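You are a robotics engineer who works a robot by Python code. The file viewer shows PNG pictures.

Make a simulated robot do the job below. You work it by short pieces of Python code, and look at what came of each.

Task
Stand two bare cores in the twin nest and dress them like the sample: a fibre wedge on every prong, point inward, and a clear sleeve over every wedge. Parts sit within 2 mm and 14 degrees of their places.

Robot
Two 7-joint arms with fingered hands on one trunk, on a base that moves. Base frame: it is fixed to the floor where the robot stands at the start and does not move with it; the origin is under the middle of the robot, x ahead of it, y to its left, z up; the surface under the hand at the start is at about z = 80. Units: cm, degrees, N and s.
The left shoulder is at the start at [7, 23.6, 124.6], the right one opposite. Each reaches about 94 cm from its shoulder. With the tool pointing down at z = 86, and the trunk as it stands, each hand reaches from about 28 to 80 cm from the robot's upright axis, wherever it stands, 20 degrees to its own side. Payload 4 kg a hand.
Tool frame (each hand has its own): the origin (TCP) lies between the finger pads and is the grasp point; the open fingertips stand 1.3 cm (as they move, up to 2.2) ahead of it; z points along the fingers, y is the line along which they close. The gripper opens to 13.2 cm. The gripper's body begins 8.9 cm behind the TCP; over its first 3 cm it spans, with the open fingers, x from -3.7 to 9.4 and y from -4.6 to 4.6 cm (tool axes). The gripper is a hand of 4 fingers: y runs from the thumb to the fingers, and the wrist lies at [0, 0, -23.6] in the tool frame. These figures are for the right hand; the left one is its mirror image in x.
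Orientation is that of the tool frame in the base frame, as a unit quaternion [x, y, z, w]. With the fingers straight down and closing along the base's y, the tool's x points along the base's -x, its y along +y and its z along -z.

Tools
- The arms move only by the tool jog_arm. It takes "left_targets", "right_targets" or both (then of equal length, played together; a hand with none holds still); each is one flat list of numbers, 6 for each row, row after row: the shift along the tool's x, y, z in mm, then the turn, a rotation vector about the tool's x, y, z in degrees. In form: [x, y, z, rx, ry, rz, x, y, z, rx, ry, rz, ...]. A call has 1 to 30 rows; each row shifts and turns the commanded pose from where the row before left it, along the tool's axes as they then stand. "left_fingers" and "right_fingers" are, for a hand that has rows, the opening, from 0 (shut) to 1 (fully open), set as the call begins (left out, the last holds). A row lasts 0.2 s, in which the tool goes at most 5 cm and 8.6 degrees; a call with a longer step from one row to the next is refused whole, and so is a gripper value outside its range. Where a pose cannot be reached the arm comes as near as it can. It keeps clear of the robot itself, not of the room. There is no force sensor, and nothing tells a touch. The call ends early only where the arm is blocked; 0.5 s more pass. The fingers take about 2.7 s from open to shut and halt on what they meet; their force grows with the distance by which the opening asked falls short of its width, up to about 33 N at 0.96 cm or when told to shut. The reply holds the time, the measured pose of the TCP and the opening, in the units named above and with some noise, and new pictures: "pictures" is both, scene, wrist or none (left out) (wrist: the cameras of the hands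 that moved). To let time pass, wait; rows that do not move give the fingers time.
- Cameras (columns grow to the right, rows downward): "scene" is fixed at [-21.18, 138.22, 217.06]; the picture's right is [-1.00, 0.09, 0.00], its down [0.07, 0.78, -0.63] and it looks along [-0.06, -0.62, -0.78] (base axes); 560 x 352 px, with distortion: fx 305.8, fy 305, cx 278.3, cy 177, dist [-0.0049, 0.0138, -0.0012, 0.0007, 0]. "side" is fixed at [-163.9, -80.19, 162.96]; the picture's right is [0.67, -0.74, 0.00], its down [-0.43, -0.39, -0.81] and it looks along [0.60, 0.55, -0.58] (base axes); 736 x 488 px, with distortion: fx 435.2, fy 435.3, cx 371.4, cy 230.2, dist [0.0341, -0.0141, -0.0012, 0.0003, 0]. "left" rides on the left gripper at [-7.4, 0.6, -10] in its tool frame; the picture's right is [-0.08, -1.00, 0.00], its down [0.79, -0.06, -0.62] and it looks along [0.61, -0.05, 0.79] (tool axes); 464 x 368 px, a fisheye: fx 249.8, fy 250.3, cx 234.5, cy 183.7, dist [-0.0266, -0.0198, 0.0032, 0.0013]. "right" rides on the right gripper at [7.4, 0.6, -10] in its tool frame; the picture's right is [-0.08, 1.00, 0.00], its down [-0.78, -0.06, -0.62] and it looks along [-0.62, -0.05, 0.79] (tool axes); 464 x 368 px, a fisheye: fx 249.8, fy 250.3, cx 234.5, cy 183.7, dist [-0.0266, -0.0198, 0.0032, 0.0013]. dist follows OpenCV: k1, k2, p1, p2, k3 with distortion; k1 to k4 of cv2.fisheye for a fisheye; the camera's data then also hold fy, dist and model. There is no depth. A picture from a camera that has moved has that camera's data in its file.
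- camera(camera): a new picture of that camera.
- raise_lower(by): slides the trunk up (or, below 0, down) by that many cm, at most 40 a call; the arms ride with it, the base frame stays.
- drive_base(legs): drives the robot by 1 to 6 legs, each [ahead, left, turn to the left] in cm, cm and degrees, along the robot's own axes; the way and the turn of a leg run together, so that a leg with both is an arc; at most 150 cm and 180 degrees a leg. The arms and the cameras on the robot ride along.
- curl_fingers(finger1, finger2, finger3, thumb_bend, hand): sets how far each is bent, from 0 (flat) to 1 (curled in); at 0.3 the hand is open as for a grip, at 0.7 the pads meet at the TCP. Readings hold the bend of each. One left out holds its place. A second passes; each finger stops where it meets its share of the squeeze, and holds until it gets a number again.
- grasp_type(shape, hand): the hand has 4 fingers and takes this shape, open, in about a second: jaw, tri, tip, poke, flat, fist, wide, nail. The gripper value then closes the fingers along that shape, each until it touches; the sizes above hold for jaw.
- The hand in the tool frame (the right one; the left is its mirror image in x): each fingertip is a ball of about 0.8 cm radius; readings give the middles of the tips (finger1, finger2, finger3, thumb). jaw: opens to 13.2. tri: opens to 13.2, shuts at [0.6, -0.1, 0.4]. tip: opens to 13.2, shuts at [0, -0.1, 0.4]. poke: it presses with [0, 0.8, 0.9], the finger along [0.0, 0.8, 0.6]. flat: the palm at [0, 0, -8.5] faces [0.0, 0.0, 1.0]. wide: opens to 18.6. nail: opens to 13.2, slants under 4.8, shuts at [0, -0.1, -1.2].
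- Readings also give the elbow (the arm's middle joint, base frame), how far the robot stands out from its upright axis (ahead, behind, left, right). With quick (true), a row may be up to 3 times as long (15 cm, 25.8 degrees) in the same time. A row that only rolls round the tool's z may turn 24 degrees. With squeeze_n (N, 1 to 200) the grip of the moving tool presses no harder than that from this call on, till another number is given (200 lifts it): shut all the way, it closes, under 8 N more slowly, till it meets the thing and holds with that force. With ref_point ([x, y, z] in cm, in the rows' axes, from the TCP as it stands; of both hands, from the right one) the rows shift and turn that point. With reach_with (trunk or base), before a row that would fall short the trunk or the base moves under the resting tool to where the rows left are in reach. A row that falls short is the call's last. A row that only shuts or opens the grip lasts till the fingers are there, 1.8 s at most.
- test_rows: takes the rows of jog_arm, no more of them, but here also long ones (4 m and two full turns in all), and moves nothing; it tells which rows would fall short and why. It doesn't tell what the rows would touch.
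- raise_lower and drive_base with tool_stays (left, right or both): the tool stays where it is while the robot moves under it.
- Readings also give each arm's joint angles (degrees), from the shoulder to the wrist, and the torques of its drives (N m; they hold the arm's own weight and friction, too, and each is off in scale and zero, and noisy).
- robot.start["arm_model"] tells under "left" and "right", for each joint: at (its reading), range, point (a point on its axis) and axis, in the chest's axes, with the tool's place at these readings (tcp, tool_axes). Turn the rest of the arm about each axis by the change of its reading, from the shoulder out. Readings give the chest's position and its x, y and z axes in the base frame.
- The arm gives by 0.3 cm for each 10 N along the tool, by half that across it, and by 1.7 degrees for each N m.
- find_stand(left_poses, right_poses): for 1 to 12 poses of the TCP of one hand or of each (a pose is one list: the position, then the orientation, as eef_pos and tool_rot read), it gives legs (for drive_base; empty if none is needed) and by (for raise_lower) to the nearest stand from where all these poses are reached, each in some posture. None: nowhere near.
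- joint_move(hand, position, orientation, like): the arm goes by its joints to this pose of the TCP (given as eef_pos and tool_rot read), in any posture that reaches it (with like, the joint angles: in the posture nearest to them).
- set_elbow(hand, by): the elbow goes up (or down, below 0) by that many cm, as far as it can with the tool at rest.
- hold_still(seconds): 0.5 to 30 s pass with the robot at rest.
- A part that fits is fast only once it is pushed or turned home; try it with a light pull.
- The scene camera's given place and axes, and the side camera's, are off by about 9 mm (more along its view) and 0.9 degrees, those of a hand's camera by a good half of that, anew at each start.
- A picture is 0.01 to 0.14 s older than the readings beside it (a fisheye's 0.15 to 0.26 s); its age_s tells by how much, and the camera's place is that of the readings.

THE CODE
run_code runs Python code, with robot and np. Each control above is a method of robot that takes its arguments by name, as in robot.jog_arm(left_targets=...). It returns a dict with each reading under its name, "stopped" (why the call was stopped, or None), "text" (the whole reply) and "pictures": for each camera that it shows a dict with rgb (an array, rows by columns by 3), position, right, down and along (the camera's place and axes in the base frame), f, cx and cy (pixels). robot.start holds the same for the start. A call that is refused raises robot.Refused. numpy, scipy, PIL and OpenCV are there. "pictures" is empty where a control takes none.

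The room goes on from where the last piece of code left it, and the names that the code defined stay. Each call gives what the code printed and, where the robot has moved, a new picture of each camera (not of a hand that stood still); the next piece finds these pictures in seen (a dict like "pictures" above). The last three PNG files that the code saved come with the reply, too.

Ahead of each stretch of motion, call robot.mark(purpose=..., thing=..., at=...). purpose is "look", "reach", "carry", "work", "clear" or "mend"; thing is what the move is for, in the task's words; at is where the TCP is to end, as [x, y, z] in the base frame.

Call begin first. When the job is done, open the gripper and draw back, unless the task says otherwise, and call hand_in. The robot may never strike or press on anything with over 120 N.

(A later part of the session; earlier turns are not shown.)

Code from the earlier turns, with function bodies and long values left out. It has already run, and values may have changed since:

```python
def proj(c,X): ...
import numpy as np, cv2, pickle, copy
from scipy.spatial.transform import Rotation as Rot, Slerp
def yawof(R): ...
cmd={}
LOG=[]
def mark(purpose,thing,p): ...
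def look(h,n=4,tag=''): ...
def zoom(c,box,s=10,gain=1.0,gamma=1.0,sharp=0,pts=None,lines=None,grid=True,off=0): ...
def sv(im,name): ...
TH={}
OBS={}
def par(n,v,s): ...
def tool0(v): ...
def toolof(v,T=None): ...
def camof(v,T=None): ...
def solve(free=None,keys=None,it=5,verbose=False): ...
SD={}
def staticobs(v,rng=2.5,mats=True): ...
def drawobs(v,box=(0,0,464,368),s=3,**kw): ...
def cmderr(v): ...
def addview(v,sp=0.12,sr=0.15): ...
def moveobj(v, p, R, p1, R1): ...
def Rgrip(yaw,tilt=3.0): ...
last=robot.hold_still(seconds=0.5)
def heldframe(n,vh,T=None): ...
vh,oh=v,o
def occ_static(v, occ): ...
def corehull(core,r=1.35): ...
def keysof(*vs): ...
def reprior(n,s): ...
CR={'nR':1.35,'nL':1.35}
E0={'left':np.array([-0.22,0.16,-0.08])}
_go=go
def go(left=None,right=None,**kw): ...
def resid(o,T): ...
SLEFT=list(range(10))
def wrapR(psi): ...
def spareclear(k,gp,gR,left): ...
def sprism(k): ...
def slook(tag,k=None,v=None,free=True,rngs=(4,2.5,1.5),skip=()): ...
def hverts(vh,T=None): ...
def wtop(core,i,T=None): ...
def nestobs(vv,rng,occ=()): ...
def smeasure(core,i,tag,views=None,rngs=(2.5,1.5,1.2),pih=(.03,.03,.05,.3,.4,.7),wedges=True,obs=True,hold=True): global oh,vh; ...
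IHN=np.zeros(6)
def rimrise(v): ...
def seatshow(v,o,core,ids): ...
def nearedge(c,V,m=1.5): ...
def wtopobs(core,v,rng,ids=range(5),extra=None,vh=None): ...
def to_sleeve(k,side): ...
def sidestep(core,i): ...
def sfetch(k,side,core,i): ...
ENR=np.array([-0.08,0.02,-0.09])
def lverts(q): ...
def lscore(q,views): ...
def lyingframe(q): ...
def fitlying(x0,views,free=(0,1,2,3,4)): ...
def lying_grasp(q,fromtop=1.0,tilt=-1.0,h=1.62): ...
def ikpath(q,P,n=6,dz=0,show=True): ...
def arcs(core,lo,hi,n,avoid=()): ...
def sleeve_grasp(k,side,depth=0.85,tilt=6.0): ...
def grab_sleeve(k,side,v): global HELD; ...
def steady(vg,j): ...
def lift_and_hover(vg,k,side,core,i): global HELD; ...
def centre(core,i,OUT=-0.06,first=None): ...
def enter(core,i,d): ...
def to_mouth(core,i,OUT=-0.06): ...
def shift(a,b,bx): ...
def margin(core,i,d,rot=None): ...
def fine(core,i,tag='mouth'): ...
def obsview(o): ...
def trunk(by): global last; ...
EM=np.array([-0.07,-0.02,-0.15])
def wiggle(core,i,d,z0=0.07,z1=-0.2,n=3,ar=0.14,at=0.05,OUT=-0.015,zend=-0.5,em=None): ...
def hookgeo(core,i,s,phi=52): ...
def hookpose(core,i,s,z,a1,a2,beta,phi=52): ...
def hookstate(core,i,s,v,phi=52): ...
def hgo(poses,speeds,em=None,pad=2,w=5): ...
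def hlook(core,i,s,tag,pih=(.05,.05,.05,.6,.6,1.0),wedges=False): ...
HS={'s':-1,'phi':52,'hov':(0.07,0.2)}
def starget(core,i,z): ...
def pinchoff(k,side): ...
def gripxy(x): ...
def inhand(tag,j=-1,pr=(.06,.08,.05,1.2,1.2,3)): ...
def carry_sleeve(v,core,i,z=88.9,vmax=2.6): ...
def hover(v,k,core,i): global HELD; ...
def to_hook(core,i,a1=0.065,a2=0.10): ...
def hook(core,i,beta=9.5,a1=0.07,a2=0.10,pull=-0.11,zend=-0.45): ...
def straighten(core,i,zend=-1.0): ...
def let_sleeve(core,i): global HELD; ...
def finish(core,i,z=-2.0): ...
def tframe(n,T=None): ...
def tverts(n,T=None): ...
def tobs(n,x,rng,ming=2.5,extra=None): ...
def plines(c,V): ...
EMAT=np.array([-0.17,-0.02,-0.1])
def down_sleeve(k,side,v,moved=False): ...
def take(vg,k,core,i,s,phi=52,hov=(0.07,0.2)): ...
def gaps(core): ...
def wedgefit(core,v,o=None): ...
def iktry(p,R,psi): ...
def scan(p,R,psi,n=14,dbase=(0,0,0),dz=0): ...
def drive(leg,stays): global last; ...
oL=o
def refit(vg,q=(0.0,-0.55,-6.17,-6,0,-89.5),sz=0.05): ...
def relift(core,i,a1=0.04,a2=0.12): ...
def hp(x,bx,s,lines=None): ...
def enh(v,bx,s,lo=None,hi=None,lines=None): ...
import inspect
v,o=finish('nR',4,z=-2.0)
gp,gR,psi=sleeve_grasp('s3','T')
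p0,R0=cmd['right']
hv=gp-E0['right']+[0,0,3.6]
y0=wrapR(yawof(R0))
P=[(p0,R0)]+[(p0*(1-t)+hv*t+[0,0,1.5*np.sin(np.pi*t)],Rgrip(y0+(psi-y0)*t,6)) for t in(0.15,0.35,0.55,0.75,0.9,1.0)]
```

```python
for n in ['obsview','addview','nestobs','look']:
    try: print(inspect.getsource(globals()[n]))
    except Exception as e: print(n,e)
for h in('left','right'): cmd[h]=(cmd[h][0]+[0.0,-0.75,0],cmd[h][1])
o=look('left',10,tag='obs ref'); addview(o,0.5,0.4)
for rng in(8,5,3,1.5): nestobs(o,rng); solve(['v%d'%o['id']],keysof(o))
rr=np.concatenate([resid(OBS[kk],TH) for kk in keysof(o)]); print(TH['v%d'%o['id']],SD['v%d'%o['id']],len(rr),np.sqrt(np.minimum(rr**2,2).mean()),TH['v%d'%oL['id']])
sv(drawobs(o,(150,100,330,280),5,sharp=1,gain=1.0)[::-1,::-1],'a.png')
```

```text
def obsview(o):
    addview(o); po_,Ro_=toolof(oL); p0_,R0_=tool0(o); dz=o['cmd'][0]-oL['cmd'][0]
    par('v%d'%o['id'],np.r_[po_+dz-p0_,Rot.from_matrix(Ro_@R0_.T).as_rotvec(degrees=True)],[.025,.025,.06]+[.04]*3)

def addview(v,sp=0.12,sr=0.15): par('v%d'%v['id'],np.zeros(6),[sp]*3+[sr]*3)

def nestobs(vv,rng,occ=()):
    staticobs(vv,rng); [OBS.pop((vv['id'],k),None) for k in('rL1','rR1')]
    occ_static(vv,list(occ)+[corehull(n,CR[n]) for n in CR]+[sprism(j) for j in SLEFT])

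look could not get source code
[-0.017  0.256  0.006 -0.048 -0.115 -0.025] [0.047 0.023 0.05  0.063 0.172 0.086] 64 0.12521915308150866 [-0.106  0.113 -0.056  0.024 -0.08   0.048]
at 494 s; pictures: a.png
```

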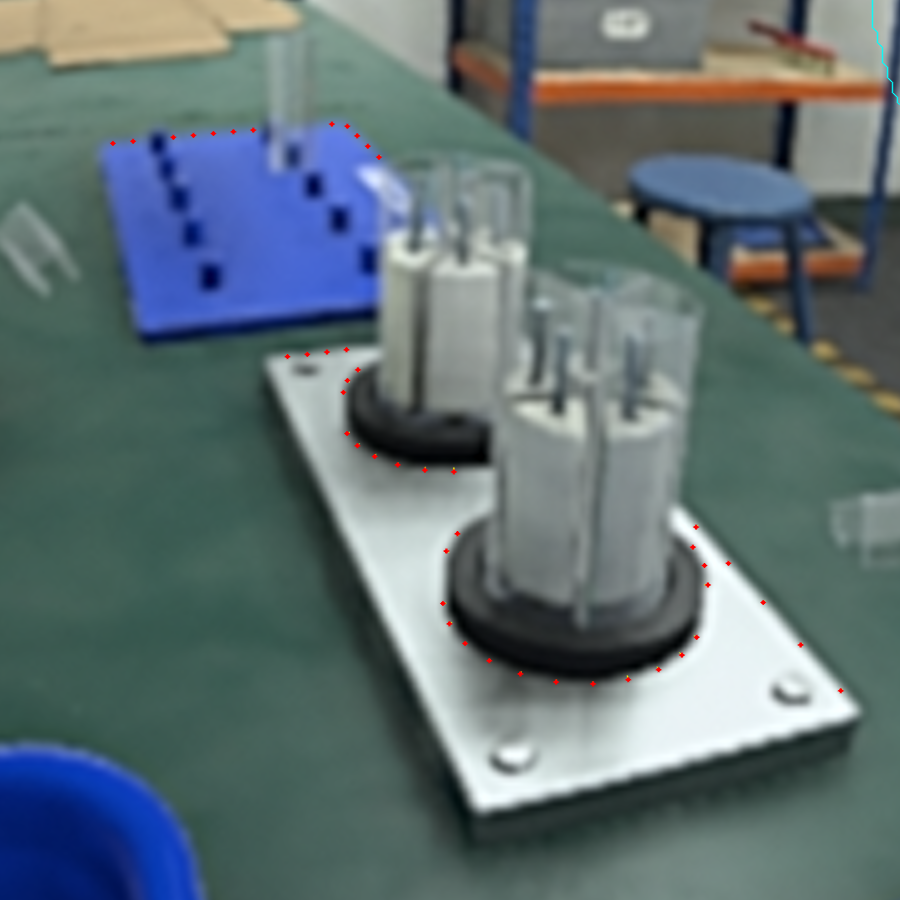

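```python
for kk in keysof(o): OBS.pop(kk)
oL=o
reprior('s3',[.03,.03,1.5]); v=look('right',4,tag='pre s3'); addview(v,0.3,0.2)
for rng in(8,5): 
    staticobs(v,rng); [OBS.pop((v['id'],kk),None) for kk in('rL1','rR1')]; occ_static(v,[sprism(j) for j in SLEFT]+[corehull(n,2.0) for n in CR]); solve(['v%d'%v['id']],keysof(v))
print(TH['v%d'%v['id']])
vv=TH['v%d'%v['id']].copy()
_add=addview
def addview(v,sp=0.12,sr=0.15,_off=None):
    par('v%d'%v['id'],VOFF[v['hand'] if 'hand' in v else 'right'].copy() if False else np.zeros(6),[sp]*3+[sr]*3)
addview=_add
print(v.keys())
v=slook('pre s3','s3',v=v)
sv(drawobs(v,(170,20,300,180),6,sharp=1,gain=1.4),'a.png')
```

```text
[-0.141  0.157  0.104 -0.095 -0.047  0.079]
dict_keys(['position', 'right', 'down', 'along', 'f', 'cx', 'cy', 'fy', 'dist', 'model', 'age_s', 'rgb', 'rgbf', 'hand', 'tag', 'cmd', 'read', 'id', 'tool0', 'hm'])
pre s3 n 147 rms 0.22 view [-0.118  0.116  0.056  0.049 -0.034  0.143] sd [0.03 0.02 0.02 0.05 0.07 0.06] cmderr [-0.191  0.236 -0.179] [0.363 0.086 0.462] [ -1.197 -32.359 261.007]
at 494 s; pictures: a.png
```

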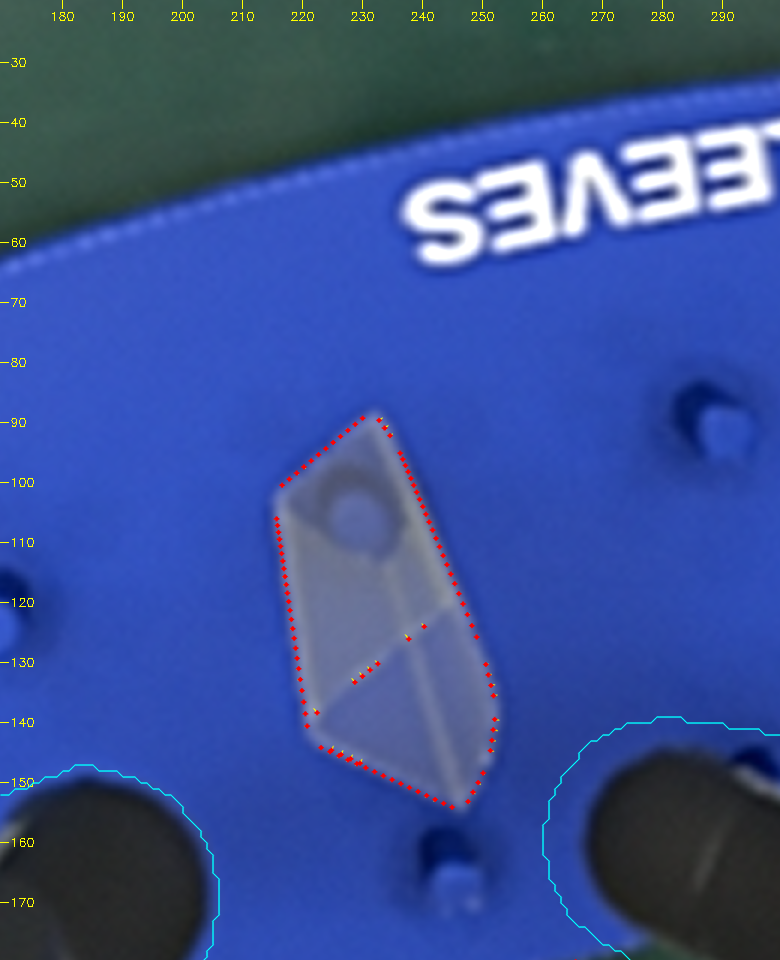

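```python
EMAT[:]=[-0.19,0.2,-0.12]
vg,w=grab_sleeve('s3','T',v); gripxy(vg)
```

```text
right t 496.4 at [ -1.16 -32.07  86.91] yaw -8.9 err [-0.16  0.53 -0.21] [-0.02  0.25  0.41] grip 2.8 q [97.0, 49.6, -112.9, 92.0, -67.9, 7.5, 50.8]
at s3 n 187 rms 0.24 view [ 0.059 -0.028  0.054  0.202  0.144  0.085] sd [0.02 0.01 0.01 0.05 0.06 0.1 ] cmderr [-0.056  0.223 -0.349] [0.175 0.372 0.428] [ -1.164 -32.363 260.701]
   pinch off by: across 0.084 along 0.002 up 0.190 yaw -0.4
right t 497.1 at [ -1.28 -32.13  86.89] yaw -8.9 err [-0.21  0.47 -0.23] [-0.02  0.25  0.41] grip 2.8 q [97.0, 49.8, -112.9, 92.3, -67.9, 7.4, 50.9]
at s3 n 191 rms 0.20 view [ 0.055 -0.078 -0.191  0.209  0.197  0.052] sd [0.02 0.01 0.01 0.04 0.06 0.1 ] cmderr [-0.106  0.351 -0.372] [0.177 0.406 0.493] [ -1.145 -32.366 260.734]
   pinch off by: across -0.067 along -0.102 up 0.212 yaw -0.5
right t 498.7 at [ -1.28 -32.13  86.89] yaw -8.9 err [-0.21  0.47 -0.23] [-0.02  0.25  0.41] grip 1.23 q [97.0, 49.8, -112.9, 92.3, -67.9, 7.4, 50.9]
tips [[2.35, 9.46, -0.58], [-0.02, 1.54, 0.56], [-2.33, 9.61, -0.74], [0.11, -1.78, 0.4]]
grip s3 n 18 rms 0.06 view [-0.035 -0.019 -0.12  -0.008  0.004 -0.031] sd [0.05 0.03 0.03 0.12 0.14 0.12] cmderr [-0.198  0.41  -0.303] [-0.042  0.229  0.407] 
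expected in hand [  0.161  -0.766  -6.095  -5.716  -0.134 -90.397]
ih [  0.114  -0.556  -6.12   -3.48   -1.827 -92.267] [0.01 0.01 0.04 0.1  0.19 0.36] (np.int64(39), np.int64(29), np.int64(37)) rms 0.54 width 1.23
   in the pinch: point [ 0.105 -1.16 ] ridge [0.034 0.662] rim z -0.56
at 499 s; pictures: scene, right, side, g.png
```

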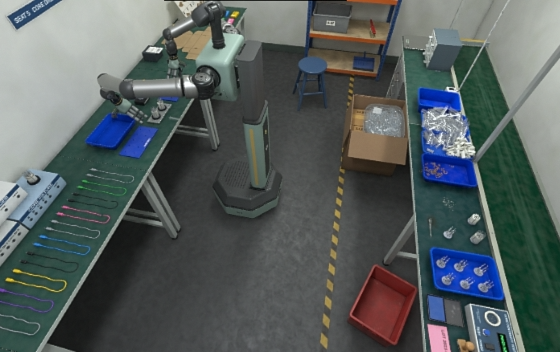

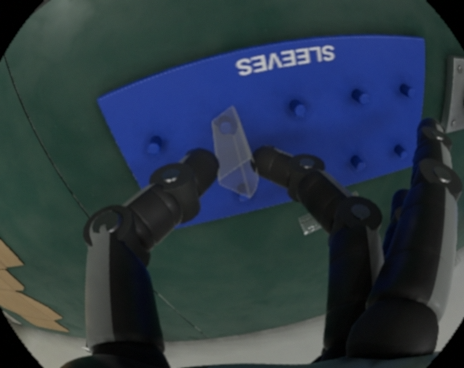

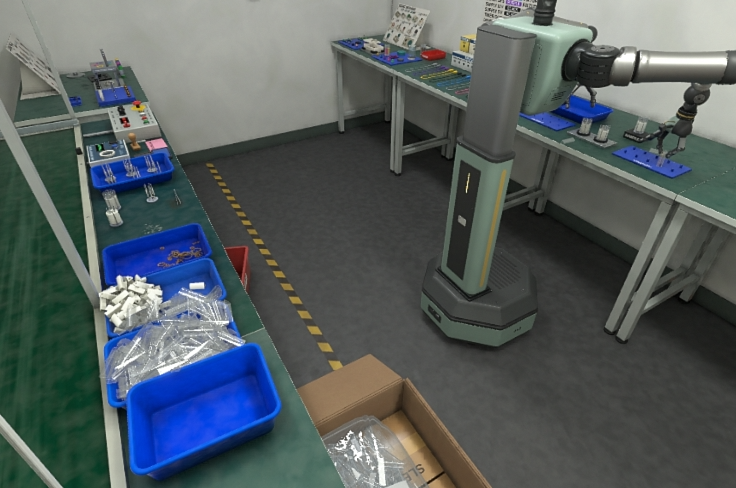

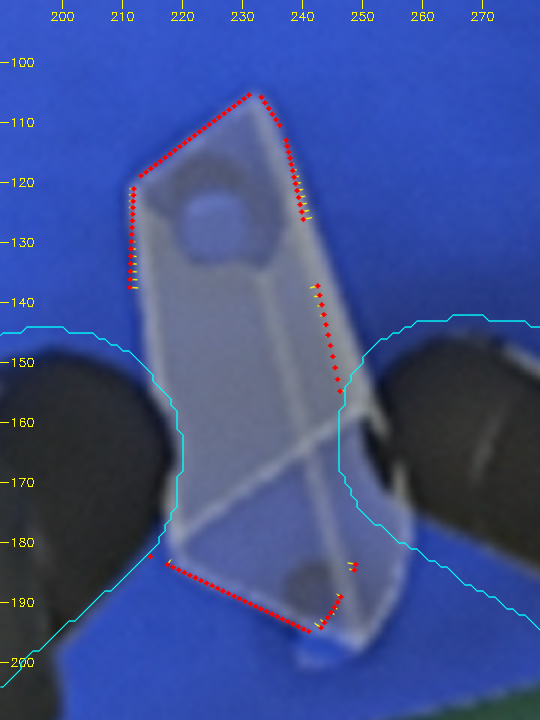

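```python
robot.hold_still(seconds=0.5)
v2=look('right',4,tag='grip s3 b'); addview(v2); vn='v%d'%v2['id']
po_,Ro_=toolof(vg); p0_,R0_=tool0(v2); par(vn,np.r_[po_-p0_,Rot.from_matrix(Ro_@R0_.T).as_rotvec(degrees=True)],[.02]*3+[.04]*3)
print(v2['read']['right_fingertips'],v2['read']['right_grip_width'])
refit(v2,(0.11,-0.55,-6.12,-6.5,-1,-90)); vg=v2
```

```text
[[2.35, 9.46, -0.58], [-0.02, 1.54, 0.56], [-2.33, 9.61, -0.74], [0.11, -1.78, 0.4]] 1.23
ih [  0.094  -0.609  -6.014  -7.031   0.037 -93.048] [0.01 0.01 0.03 0.08 0.18 0.35] (np.int64(53), np.int64(29), np.int64(46)) rms 0.22
   in the pinch: point [-0.047 -0.875] ridge [-0.144  0.956] rim z -0.62
at 499 s; pictures: scene, side, g.png
```

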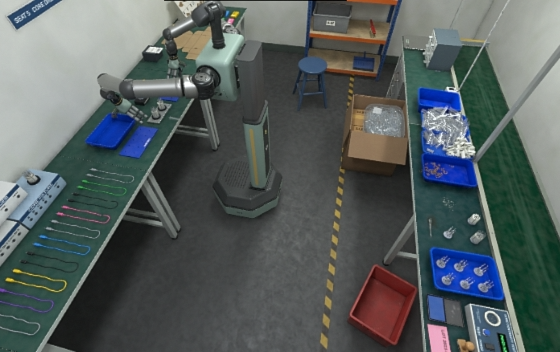

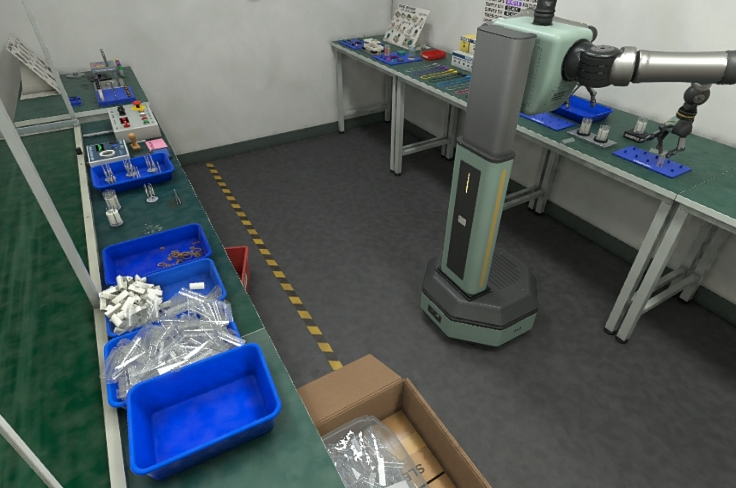

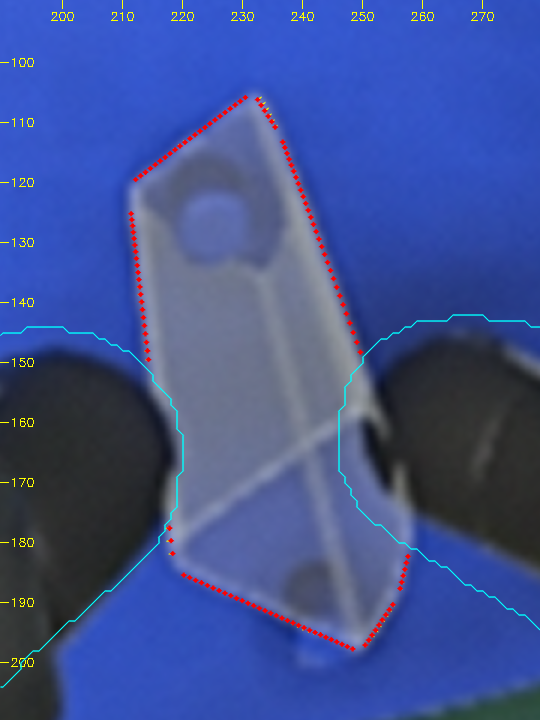

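```python
ENR[:]=[-0.2,0.25,-0.1]; EM[:]=[-0.2,0.25,-0.1]
p,R=heldframe('ih',vg)
T_=[moveobj(vg,p,R,*starget('nR',0,88.9)),moveobj(vg,p,R,*hookpose('nR',0,1,0.3,0.05,0.1,9.5,52)),moveobj(vg,p,R,*hookpose('nR',0,1,-2,0,0,0,52))]
print([(a.round(2),round(yawof(b),1)) for a,b in T_])
q=ikpath(last['right_joint angles'],[cmd['right'],(cmd['right'][0]+[0,0,8],cmd['right'][1])]+T_)
r=go(right=[(cmd['right'][0]+[0,0,8],cmd['right'][1],4)]+[(a,b,4) for a,b in T_],test=True); print(r['text'] if isinstance(r,dict) else r)
```

```text
[(array([ 1.83, -3.38, 95.18]), np.float64(-79.0)), (array([ 1.76, -3.47, 92.9 ]), np.float64(-79.0)), (array([ 1.2 , -4.46, 90.52]), np.float64(-79.5))]
     [ 113.   49. -122.   95.  -69.   17.   54.] 0.0
     [ 112.   -2. -125.   77.  -67.   26.  155.] 0.0
     [ 109.   -2. -125.   76.  -67.   23.  155.] 0.0
     [ 104.   10. -117.   88.  -63.    8.  157.] 0.0
every row is in reach
right fingertips at the last pose, as now bent (base frame): [[52.1, -33.0, 92.2], [44.2, -34.4, 90.1], [51.8, -37.6, 92.4], [41.0, -34.0, 90.0]]
at 499 s; pictures: scene, side
```

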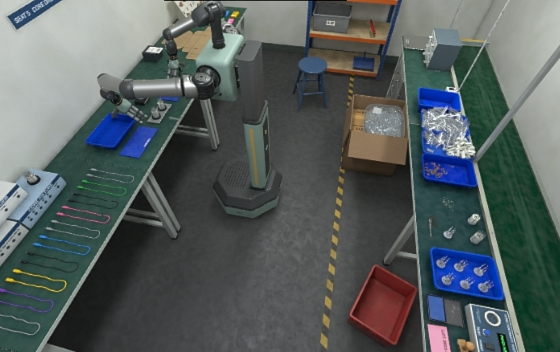

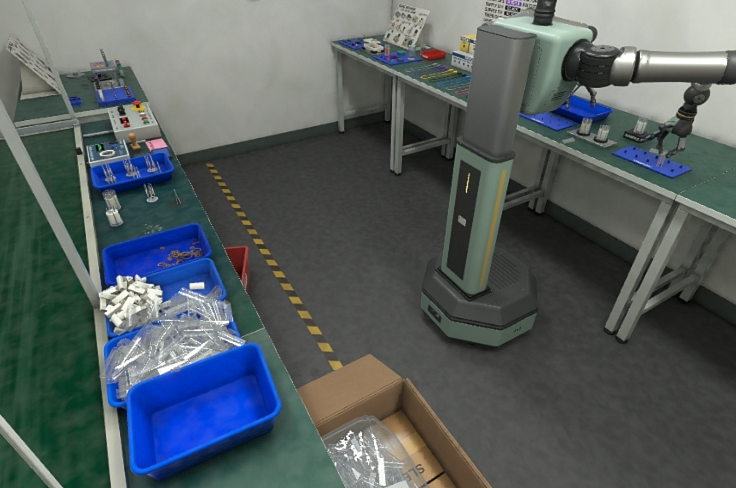

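```python
HS.update(s=1,phi=52,hov=(0.07,0.2))
d,rot=hover(vg,'s3','nR',0)
```

```text
right t 505.1 at [ 1.62 -2.74 95.16] yaw -78.6 err [-0.21  0.48  0.19] [0.24 0.15 0.48] grip 1.23 q [108.1, -0.6, -117.3, 75.4, -74.1, 20.1, 152.0]
yaw -79.03161974900584
hover s nR0 ih [  0.088  -0.547  -6.041  -6.478   0.489 -93.544] sd [0.02 0.01 0.03 0.11 0.26 0.38] core [ 0.108 -4.375 11.467] zw 86.169 rms 0.33 0.49 0.20 cmderr [-0.359  0.378  0.13 ]
   wedges [[-0.05, 0.02, -7.94], [-0.02, 0.04, -0.73], [-0.01, 0.01, -2.19], [0.01, -0.01, -3.83], [-0.05, 0.04, -2.5]]
   sleeve foot against wedge top: out 0.063 tang 0.339 up 2.946 | lean -7.0 5.6 | yaw -3.9 (wedge -7.9)
   in the pinch: point [-0.077 -0.864] ridge [-0.19   0.965] rim z -0.60
   hook corner: flank 0.297 back 0.095 up 2.795 | lean 8.9 side 0.6 | yaw 2.4
at 506 s; pictures: scene, right, side, m.png
```

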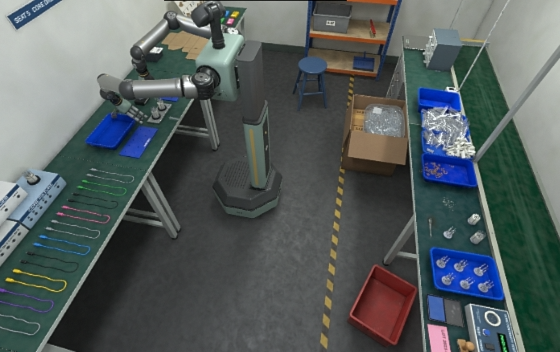

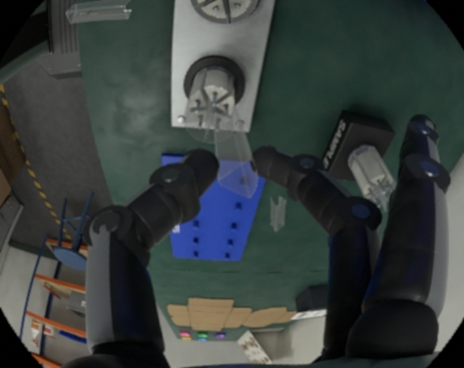

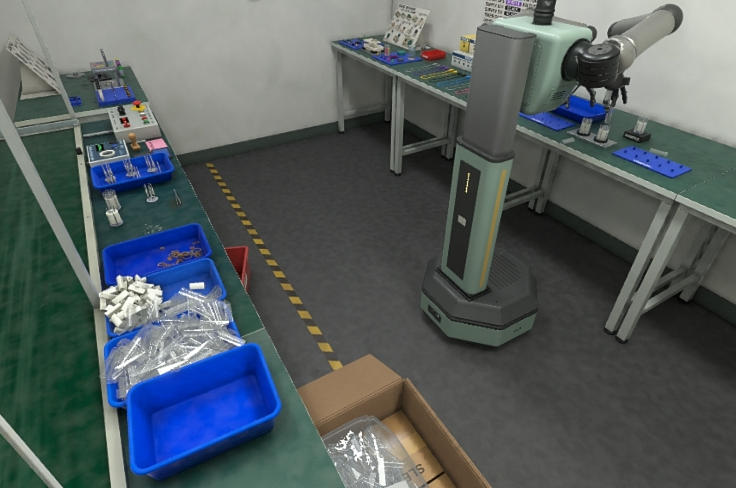

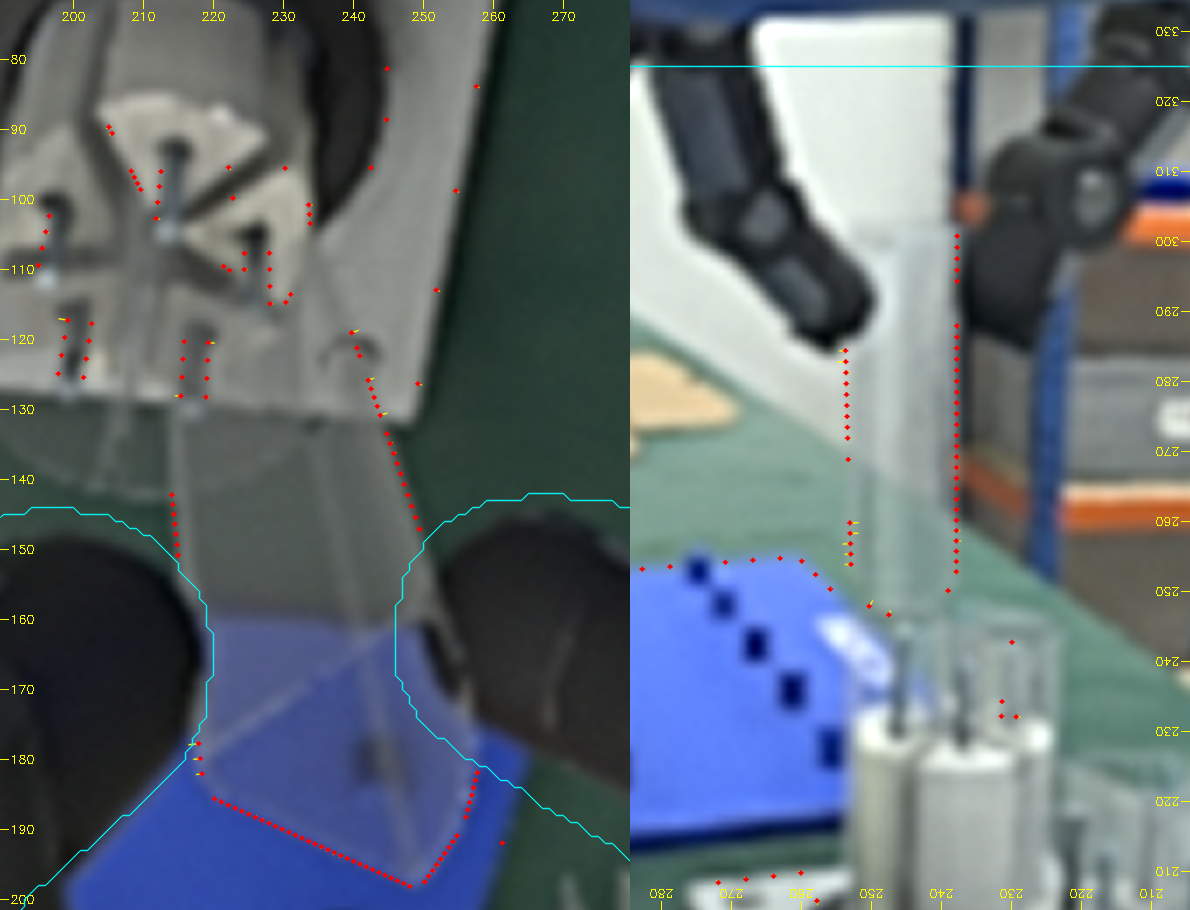

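```python
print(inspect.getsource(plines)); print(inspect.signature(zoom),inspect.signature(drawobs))
o=look('left',16,tag='obs chk'); obsview(o)
nestobs(o,1.5,[hverts(vh)]); solve(['v%d'%o['id']],keysof(o))
for kk in keysof(o): OBS.pop(kk)
V=hverts(vh); uv=proj(camof(o),V); print(uv.round(1))
import cv2
def ov(o,polys,box,s=10,gain=1.0):
    im=o['rgbf'][box[1]:box[3],box[0]:box[2]]; im=cv2.resize(im.astype(np.float32),None,fx=s,fy=s,interpolation=cv2.INTER_CUBIC)
    im=im+1.0*(im-cv2.GaussianBlur(im,(0,0),1.5*s)); A=np.clip(im*gain,0,255).astype(np.uint8); B=A.copy()
    for P_ in polys:
        u=(proj(camof(o),P_)-[box[0],box[1]]+0.5)*s; cv2.polylines(B,[u.round().astype(np.int32)],True,(255,0,0),1,cv2.LINE_AA)
    return np.hstack([A,B])
sv(ov(o,[V[:7],V[7:]],(225,235,270,312),12)[::-1,::-1],'a.png')
```

```text
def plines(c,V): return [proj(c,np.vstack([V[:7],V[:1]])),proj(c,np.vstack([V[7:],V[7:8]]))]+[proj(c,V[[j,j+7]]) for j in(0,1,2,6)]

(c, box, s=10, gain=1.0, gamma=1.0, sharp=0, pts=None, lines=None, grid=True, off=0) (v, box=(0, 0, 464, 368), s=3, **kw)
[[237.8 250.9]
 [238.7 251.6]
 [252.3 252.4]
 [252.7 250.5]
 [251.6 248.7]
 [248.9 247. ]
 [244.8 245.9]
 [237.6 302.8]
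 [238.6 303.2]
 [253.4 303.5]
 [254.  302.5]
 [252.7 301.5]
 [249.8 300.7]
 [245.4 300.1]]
at 506 s; pictures: a.png
```

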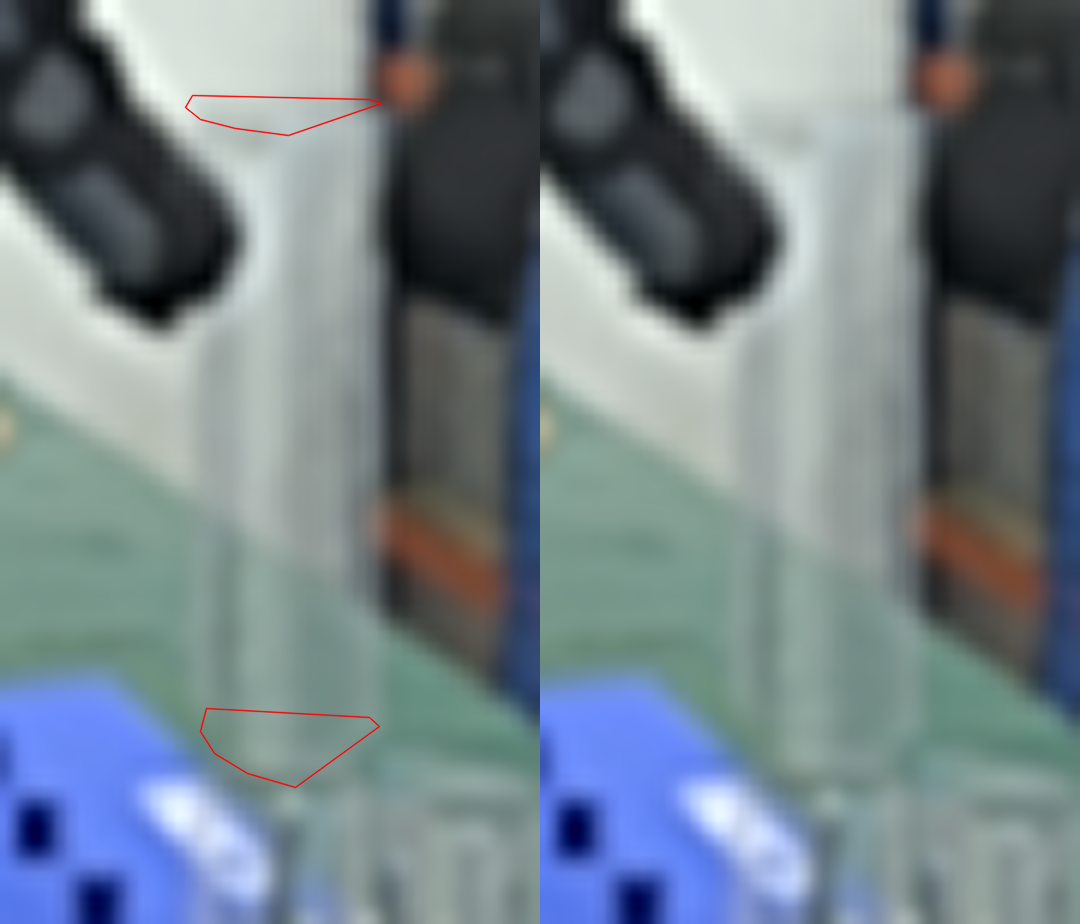

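```python
TH['ih'][2]=-6.10
smeasure('nR',0,'hover b',views=(vh,o),pih=(.05,.05,.015,.5,.6,1.0)); hookstate('nR',0,1,vh); g=gaps('nR')
EM[:]=0.4*EM+0.6*cmderr(vh)[0]; EM[2]=-0.05; print(EM)
to_hook('nR',0,0.08,0.11); gaps('nR')
```

```text
hover b ih [  0.097  -0.554  -6.095  -6.556   0.873 -93.787] sd [0.02 0.01 0.01 0.11 0.24 0.37] core [ 0.104 -4.373 11.315] zw 86.170 rms 0.30 0.52 0.14 cmderr [-0.373  0.38   0.14 ]
   wedges [[-0.05, 0.03, -8.91], [-0.01, 0.03, 0.18], [-0.01, 0.01, -2.19], [0.01, -0.01, -3.83], [-0.05, 0.04, -2.5]]
   sleeve foot against wedge top: out 0.050 tang 0.322 up 2.903 | lean -6.6 5.6 | yaw -4.0 (wedge -8.9)
   hook corner: flank 0.301 back 0.065 up 2.757 | lean 8.6 side 0.5 | yaw 3.1
   gaps i|i+1 (inner, outer) [(0.21, 0.44), (0.34, 0.3), (0.35, 0.33), (0.24, 0.29), (0.36, 0.23)]
[-0.304  0.328 -0.05 ]
right t 507.4 at [ 1.87 -2.96 92.62] yaw -81.6 err [-0.09  0.34 -0.06] [0.24 0.24 0.48] grip 1.23 q [105.2, -1.5, -118.2, 72.9, -74.0, 18.9, 153.8]
lean nR0 ih [  0.051  -0.536  -6.076  -6.402   1.116 -94.175] sd [0.02 0.01 0.03 0.11 0.26 0.38] core [ 0.095 -4.35  11.383] zw 86.162 rms 0.38 0.60 0.21 cmderr [-0.335  0.197  0.007]
   wedges [[-0.06, 0.02, -8.91], [-0.02, 0.04, -0.14], [-0.01, 0.01, -2.19], [0.01, -0.01, -3.83], [-0.05, 0.04, -2.5]]
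   sleeve foot against wedge top: out 0.101 tang 0.023 up 0.509 | lean -6.9 6.0 | yaw -7.5 (wedge -8.9)
   j1 torque 32.09
   hook corner: flank -0.037 back 0.098 up 0.355 | lean 9.1 side 0.1 | yaw -0.4
   gaps i|i+1 (inner, outer) [(0.23, 0.46), (0.33, 0.3), (0.35, 0.33), (0.24, 0.29), (0.36, 0.22)]
at 507 s; pictures: scene, right, side, m.png
```

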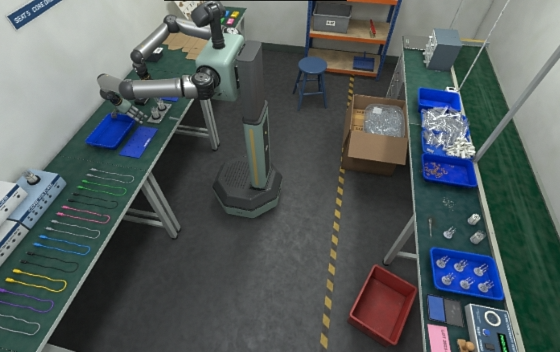

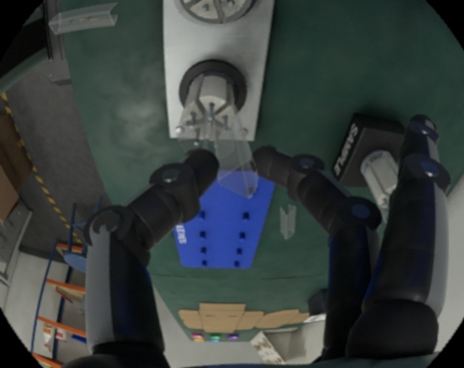

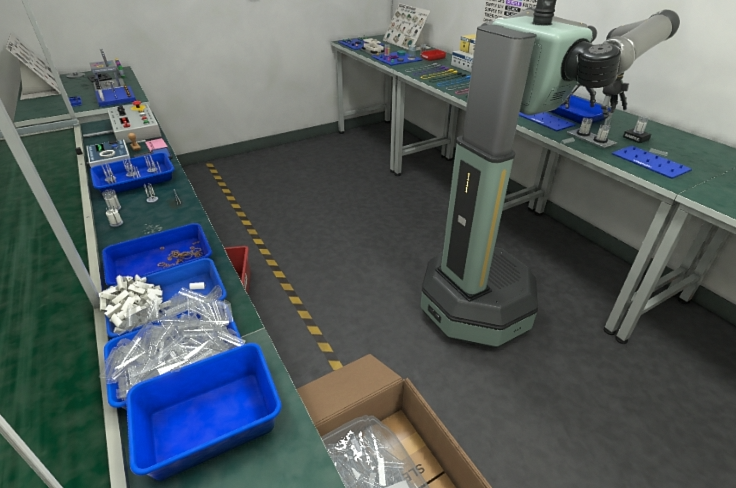

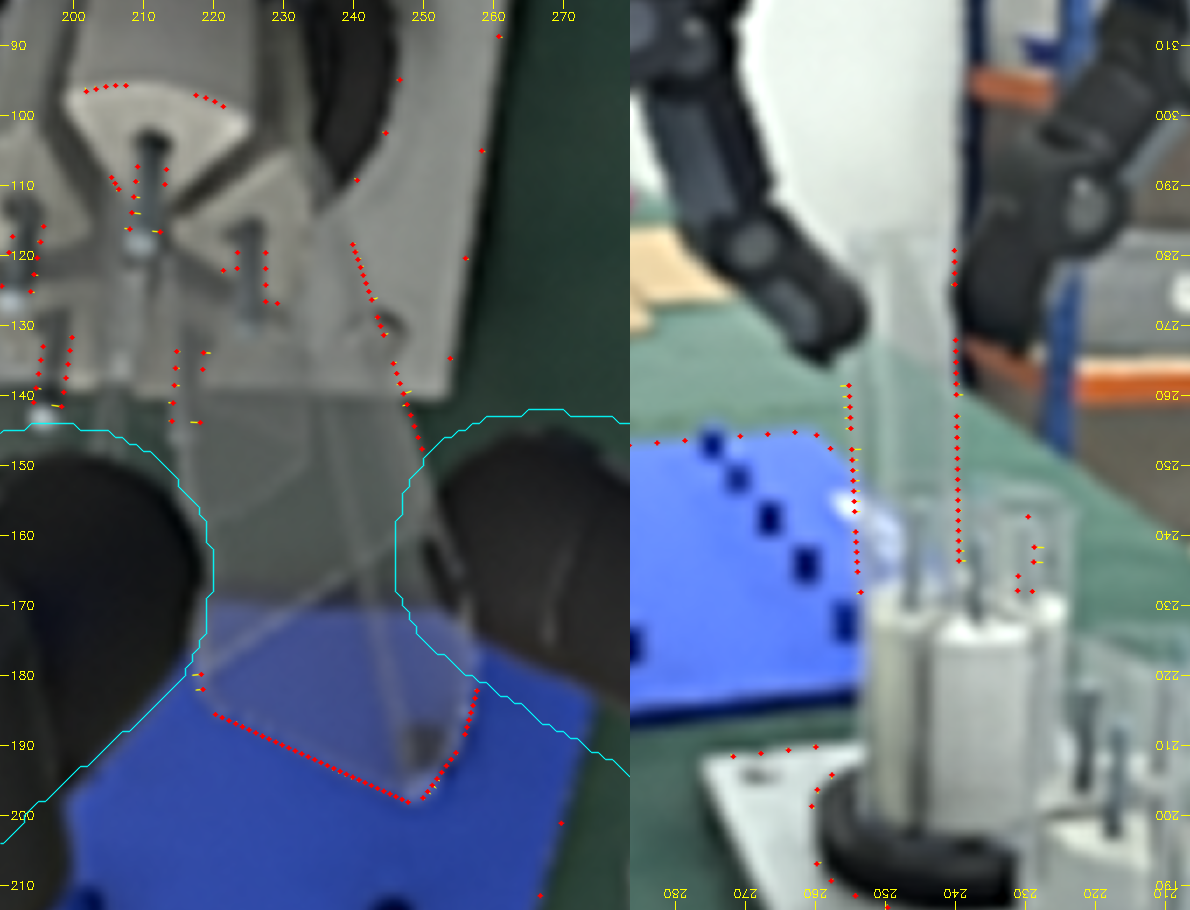

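```python
EM[:]=[-0.33,0.25,-0.04]
d,ok=hook('nR',0,a1=0.12,a2=0.11); print(ok)
```

```text
right t 509.9 at [ 1.73 -3.06 91.83] yaw -81.7 err [-0.16  0.4  -0.02] [0.25 0.43 0.06] grip 1.23 q [104.2, -2.0, -118.6, 71.9, -73.9, 19.0, 153.3]
hooked core moved [ 0.009 -0.006 -0.271] cmderr [-0.364  0.401 -0.032]
   sleeve foot against wedge top: out -0.061 tang 0.080 up -0.349 | lean -7.0 6.6 | yaw -7.2 (wedge -8.9)
   moved in the fingers: top [-0.03  0.14  0.11] foot [ 0.   -0.15  0.15] ih change [ 0.17 -0.02  0.13 -0.12 -2.49  0.71]
   rim [-0.   -0.04  0.03 -0.37 -0.   -0.19] torque change [-0.49 -0.67 -0.45 -0.21 -0.07  0.12 -0.02]
   hook corner: flank 0.086 back -0.049 up -0.510 | lean 9.6 side -0.3 | yaw -0.2
True
at 510 s; pictures: scene, right, side, m.png
```

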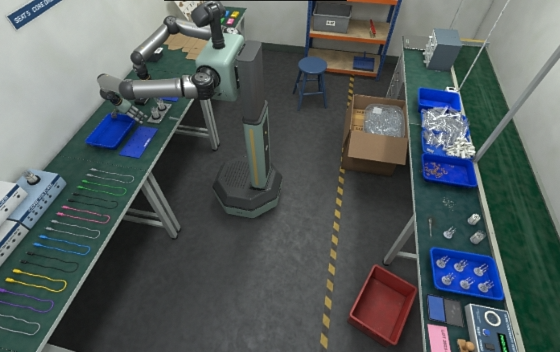

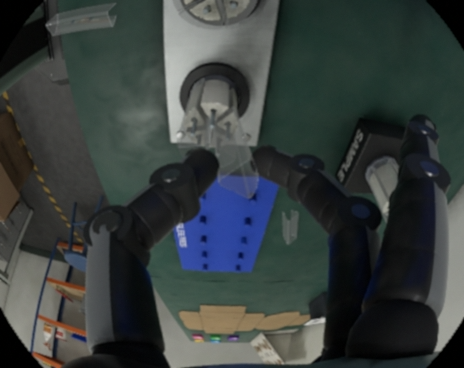

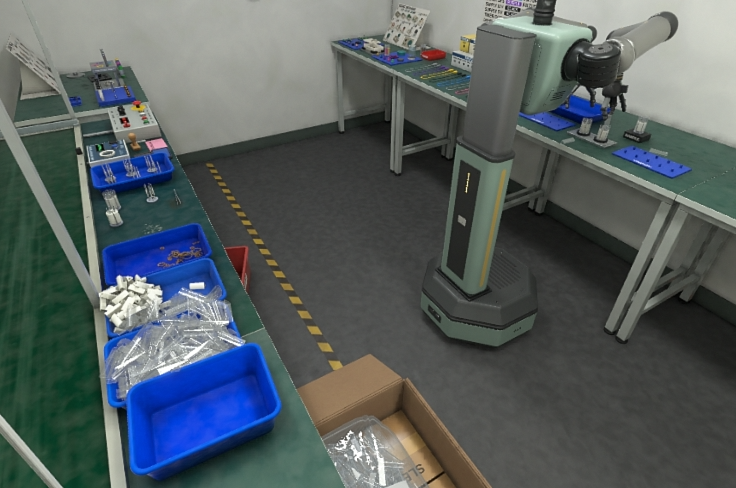

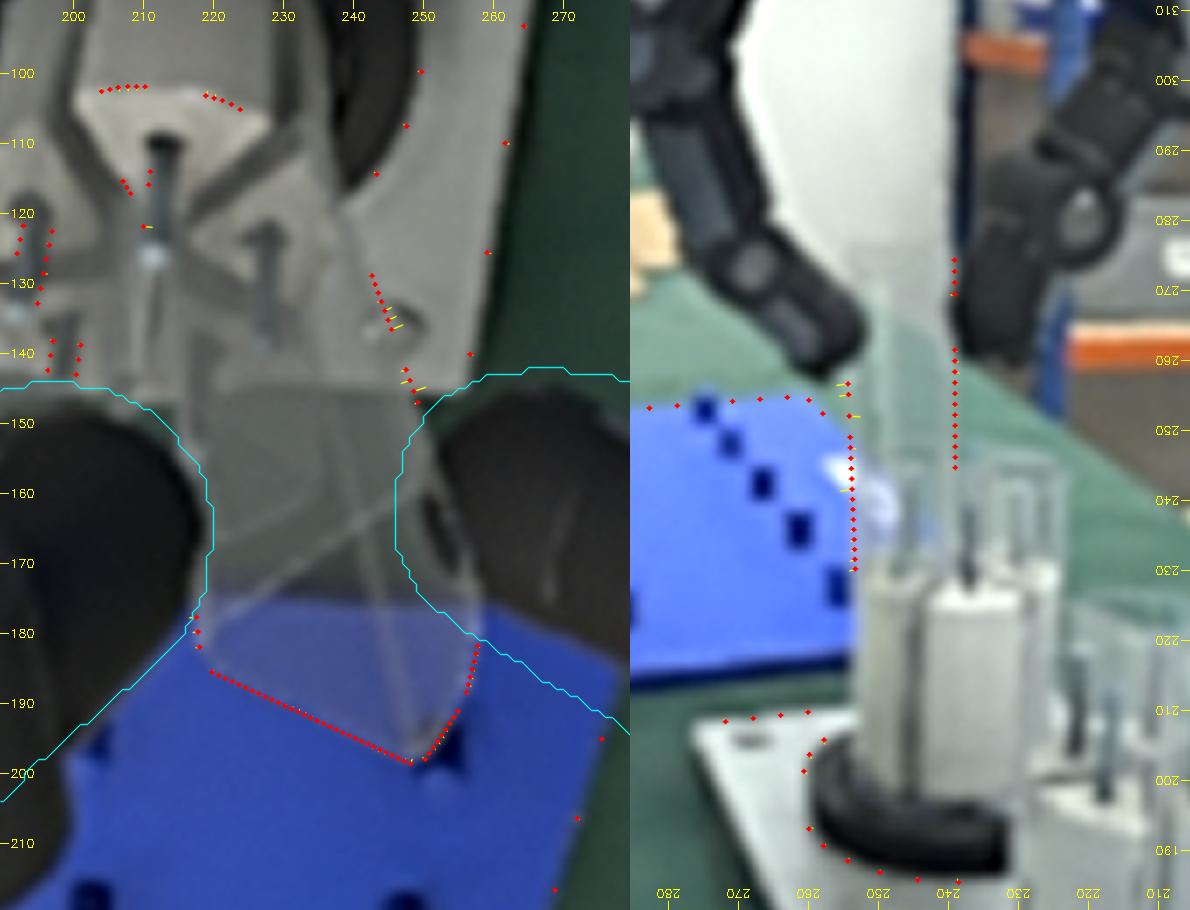

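```python
o=look('left',16,tag='obs chk'); obsview(o)
nestobs(o,1.5,[hverts(vh)]); solve(['v%d'%o['id']],keysof(o))
for kk in keysof(o): OBS.pop(kk)
v=look('right',12,tag='chk'); addview(v); po_,Ro_=toolof(vh); p0_,R0_=tool0(v); par('v%d'%v['id'],np.r_[po_-p0_,Rot.from_matrix(Ro_@R0_.T).as_rotvec(degrees=True)],[.02]*3+[.04]*3)
V=hverts(vh); print(TH['ih'],IHN)
sv(ov(o,[V[:7],V[7:]],(228,212,268,285),12,0.95)[::-1,::-1],'a.png')
sv(ov(v,[V[:7],V[7:],wtop('nR',0)],(200,100,265,205),9,1.3),'b.png')
print([ (r['clock'],r['right_joint torques']) for r in LOG[-6:]])
```

```text
[  0.051  -0.536  -6.076  -6.402   1.116 -94.175] [  0.222  -0.555  -5.946  -6.521  -1.377 -93.464]
[(496.4, [26.85, -1.14, 8.57, -0.63, 0.16, 0.1, 0.09]), (497.1, [27.01, -1.05, 8.53, -1.12, 0.25, 0.24, 0.04]), (498.7, [27.09, -0.99, 8.57, -0.8, 0.24, 0.18, 0.05]), (505.1, [31.86, 2.41, 6.83, -3.2, -0.3, -0.11, 0.1]), (507.4, [32.09, 2.18, 6.74, -2.96, -0.21, -0.12, 0.07]), (509.9, [31.6, 1.51, 6.29, -3.17, -0.28, 0.0, 0.05])]
at 510 s; pictures: a.png, b.png
```

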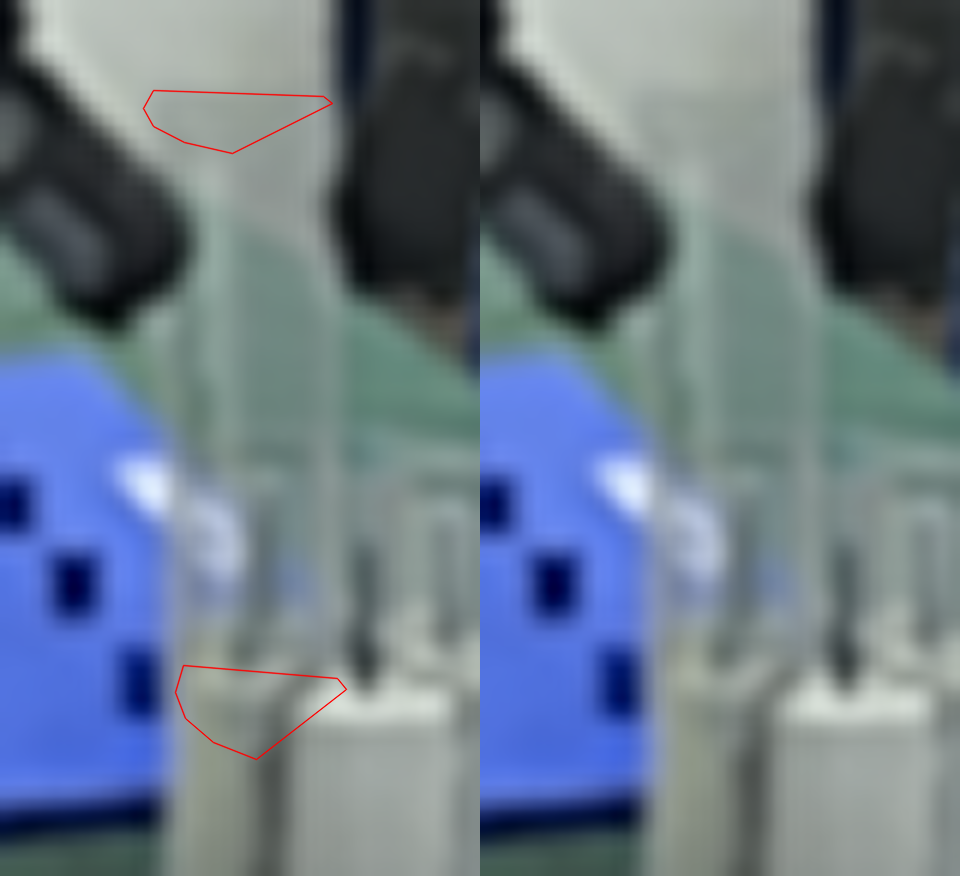

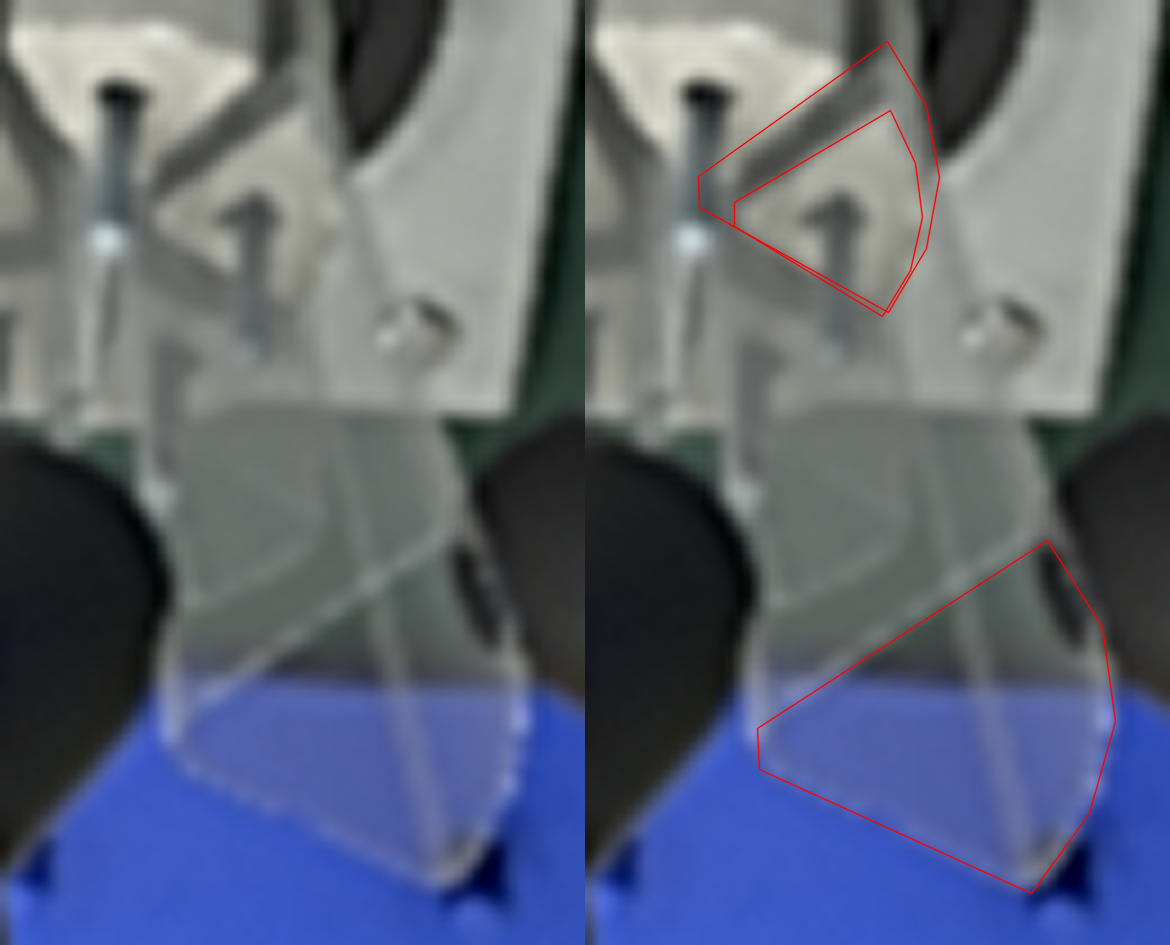

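```python
IHN[:]=TH['ih']; EM[:]=[-0.35,0.33,-0.04]
d,rr=straighten('nR',0)
```

```text
right t 511.9 at [ 0.95 -3.93 91.28] yaw -81.7 err [-0.41  0.36  0.03] [0.34 0.3  0.23] grip 1.22 q [104.4, 9.2, -116.1, 87.5, -65.4, 8.6, 159.5]
straight core moved [ 0.006  0.042 -0.26 ] cmderr [-0.493  0.296 -0.076]
   sleeve foot against wedge top: out -0.151 tang -0.045 up -1.083 | lean -0.1 -0.1 | yaw -6.8 (wedge -8.9)
   moved in the fingers: top [-0.02  0.01  0.  ] foot [ 0.15 -0.14  0.01] ih change [ 0.17  0.13 -0.01  1.28 -1.53  0.48]
   rim [-0.    0.01  0.    0.12 -0.   -0.64] torques [31.54, 1.09, 7.77, -2.59, 0.01, 0.01, 0.05] before [31.6, 1.51, 6.29, -3.17, -0.28, 0.0, 0.05]
at 513 s; pictures: scene, right, side, m.png
```

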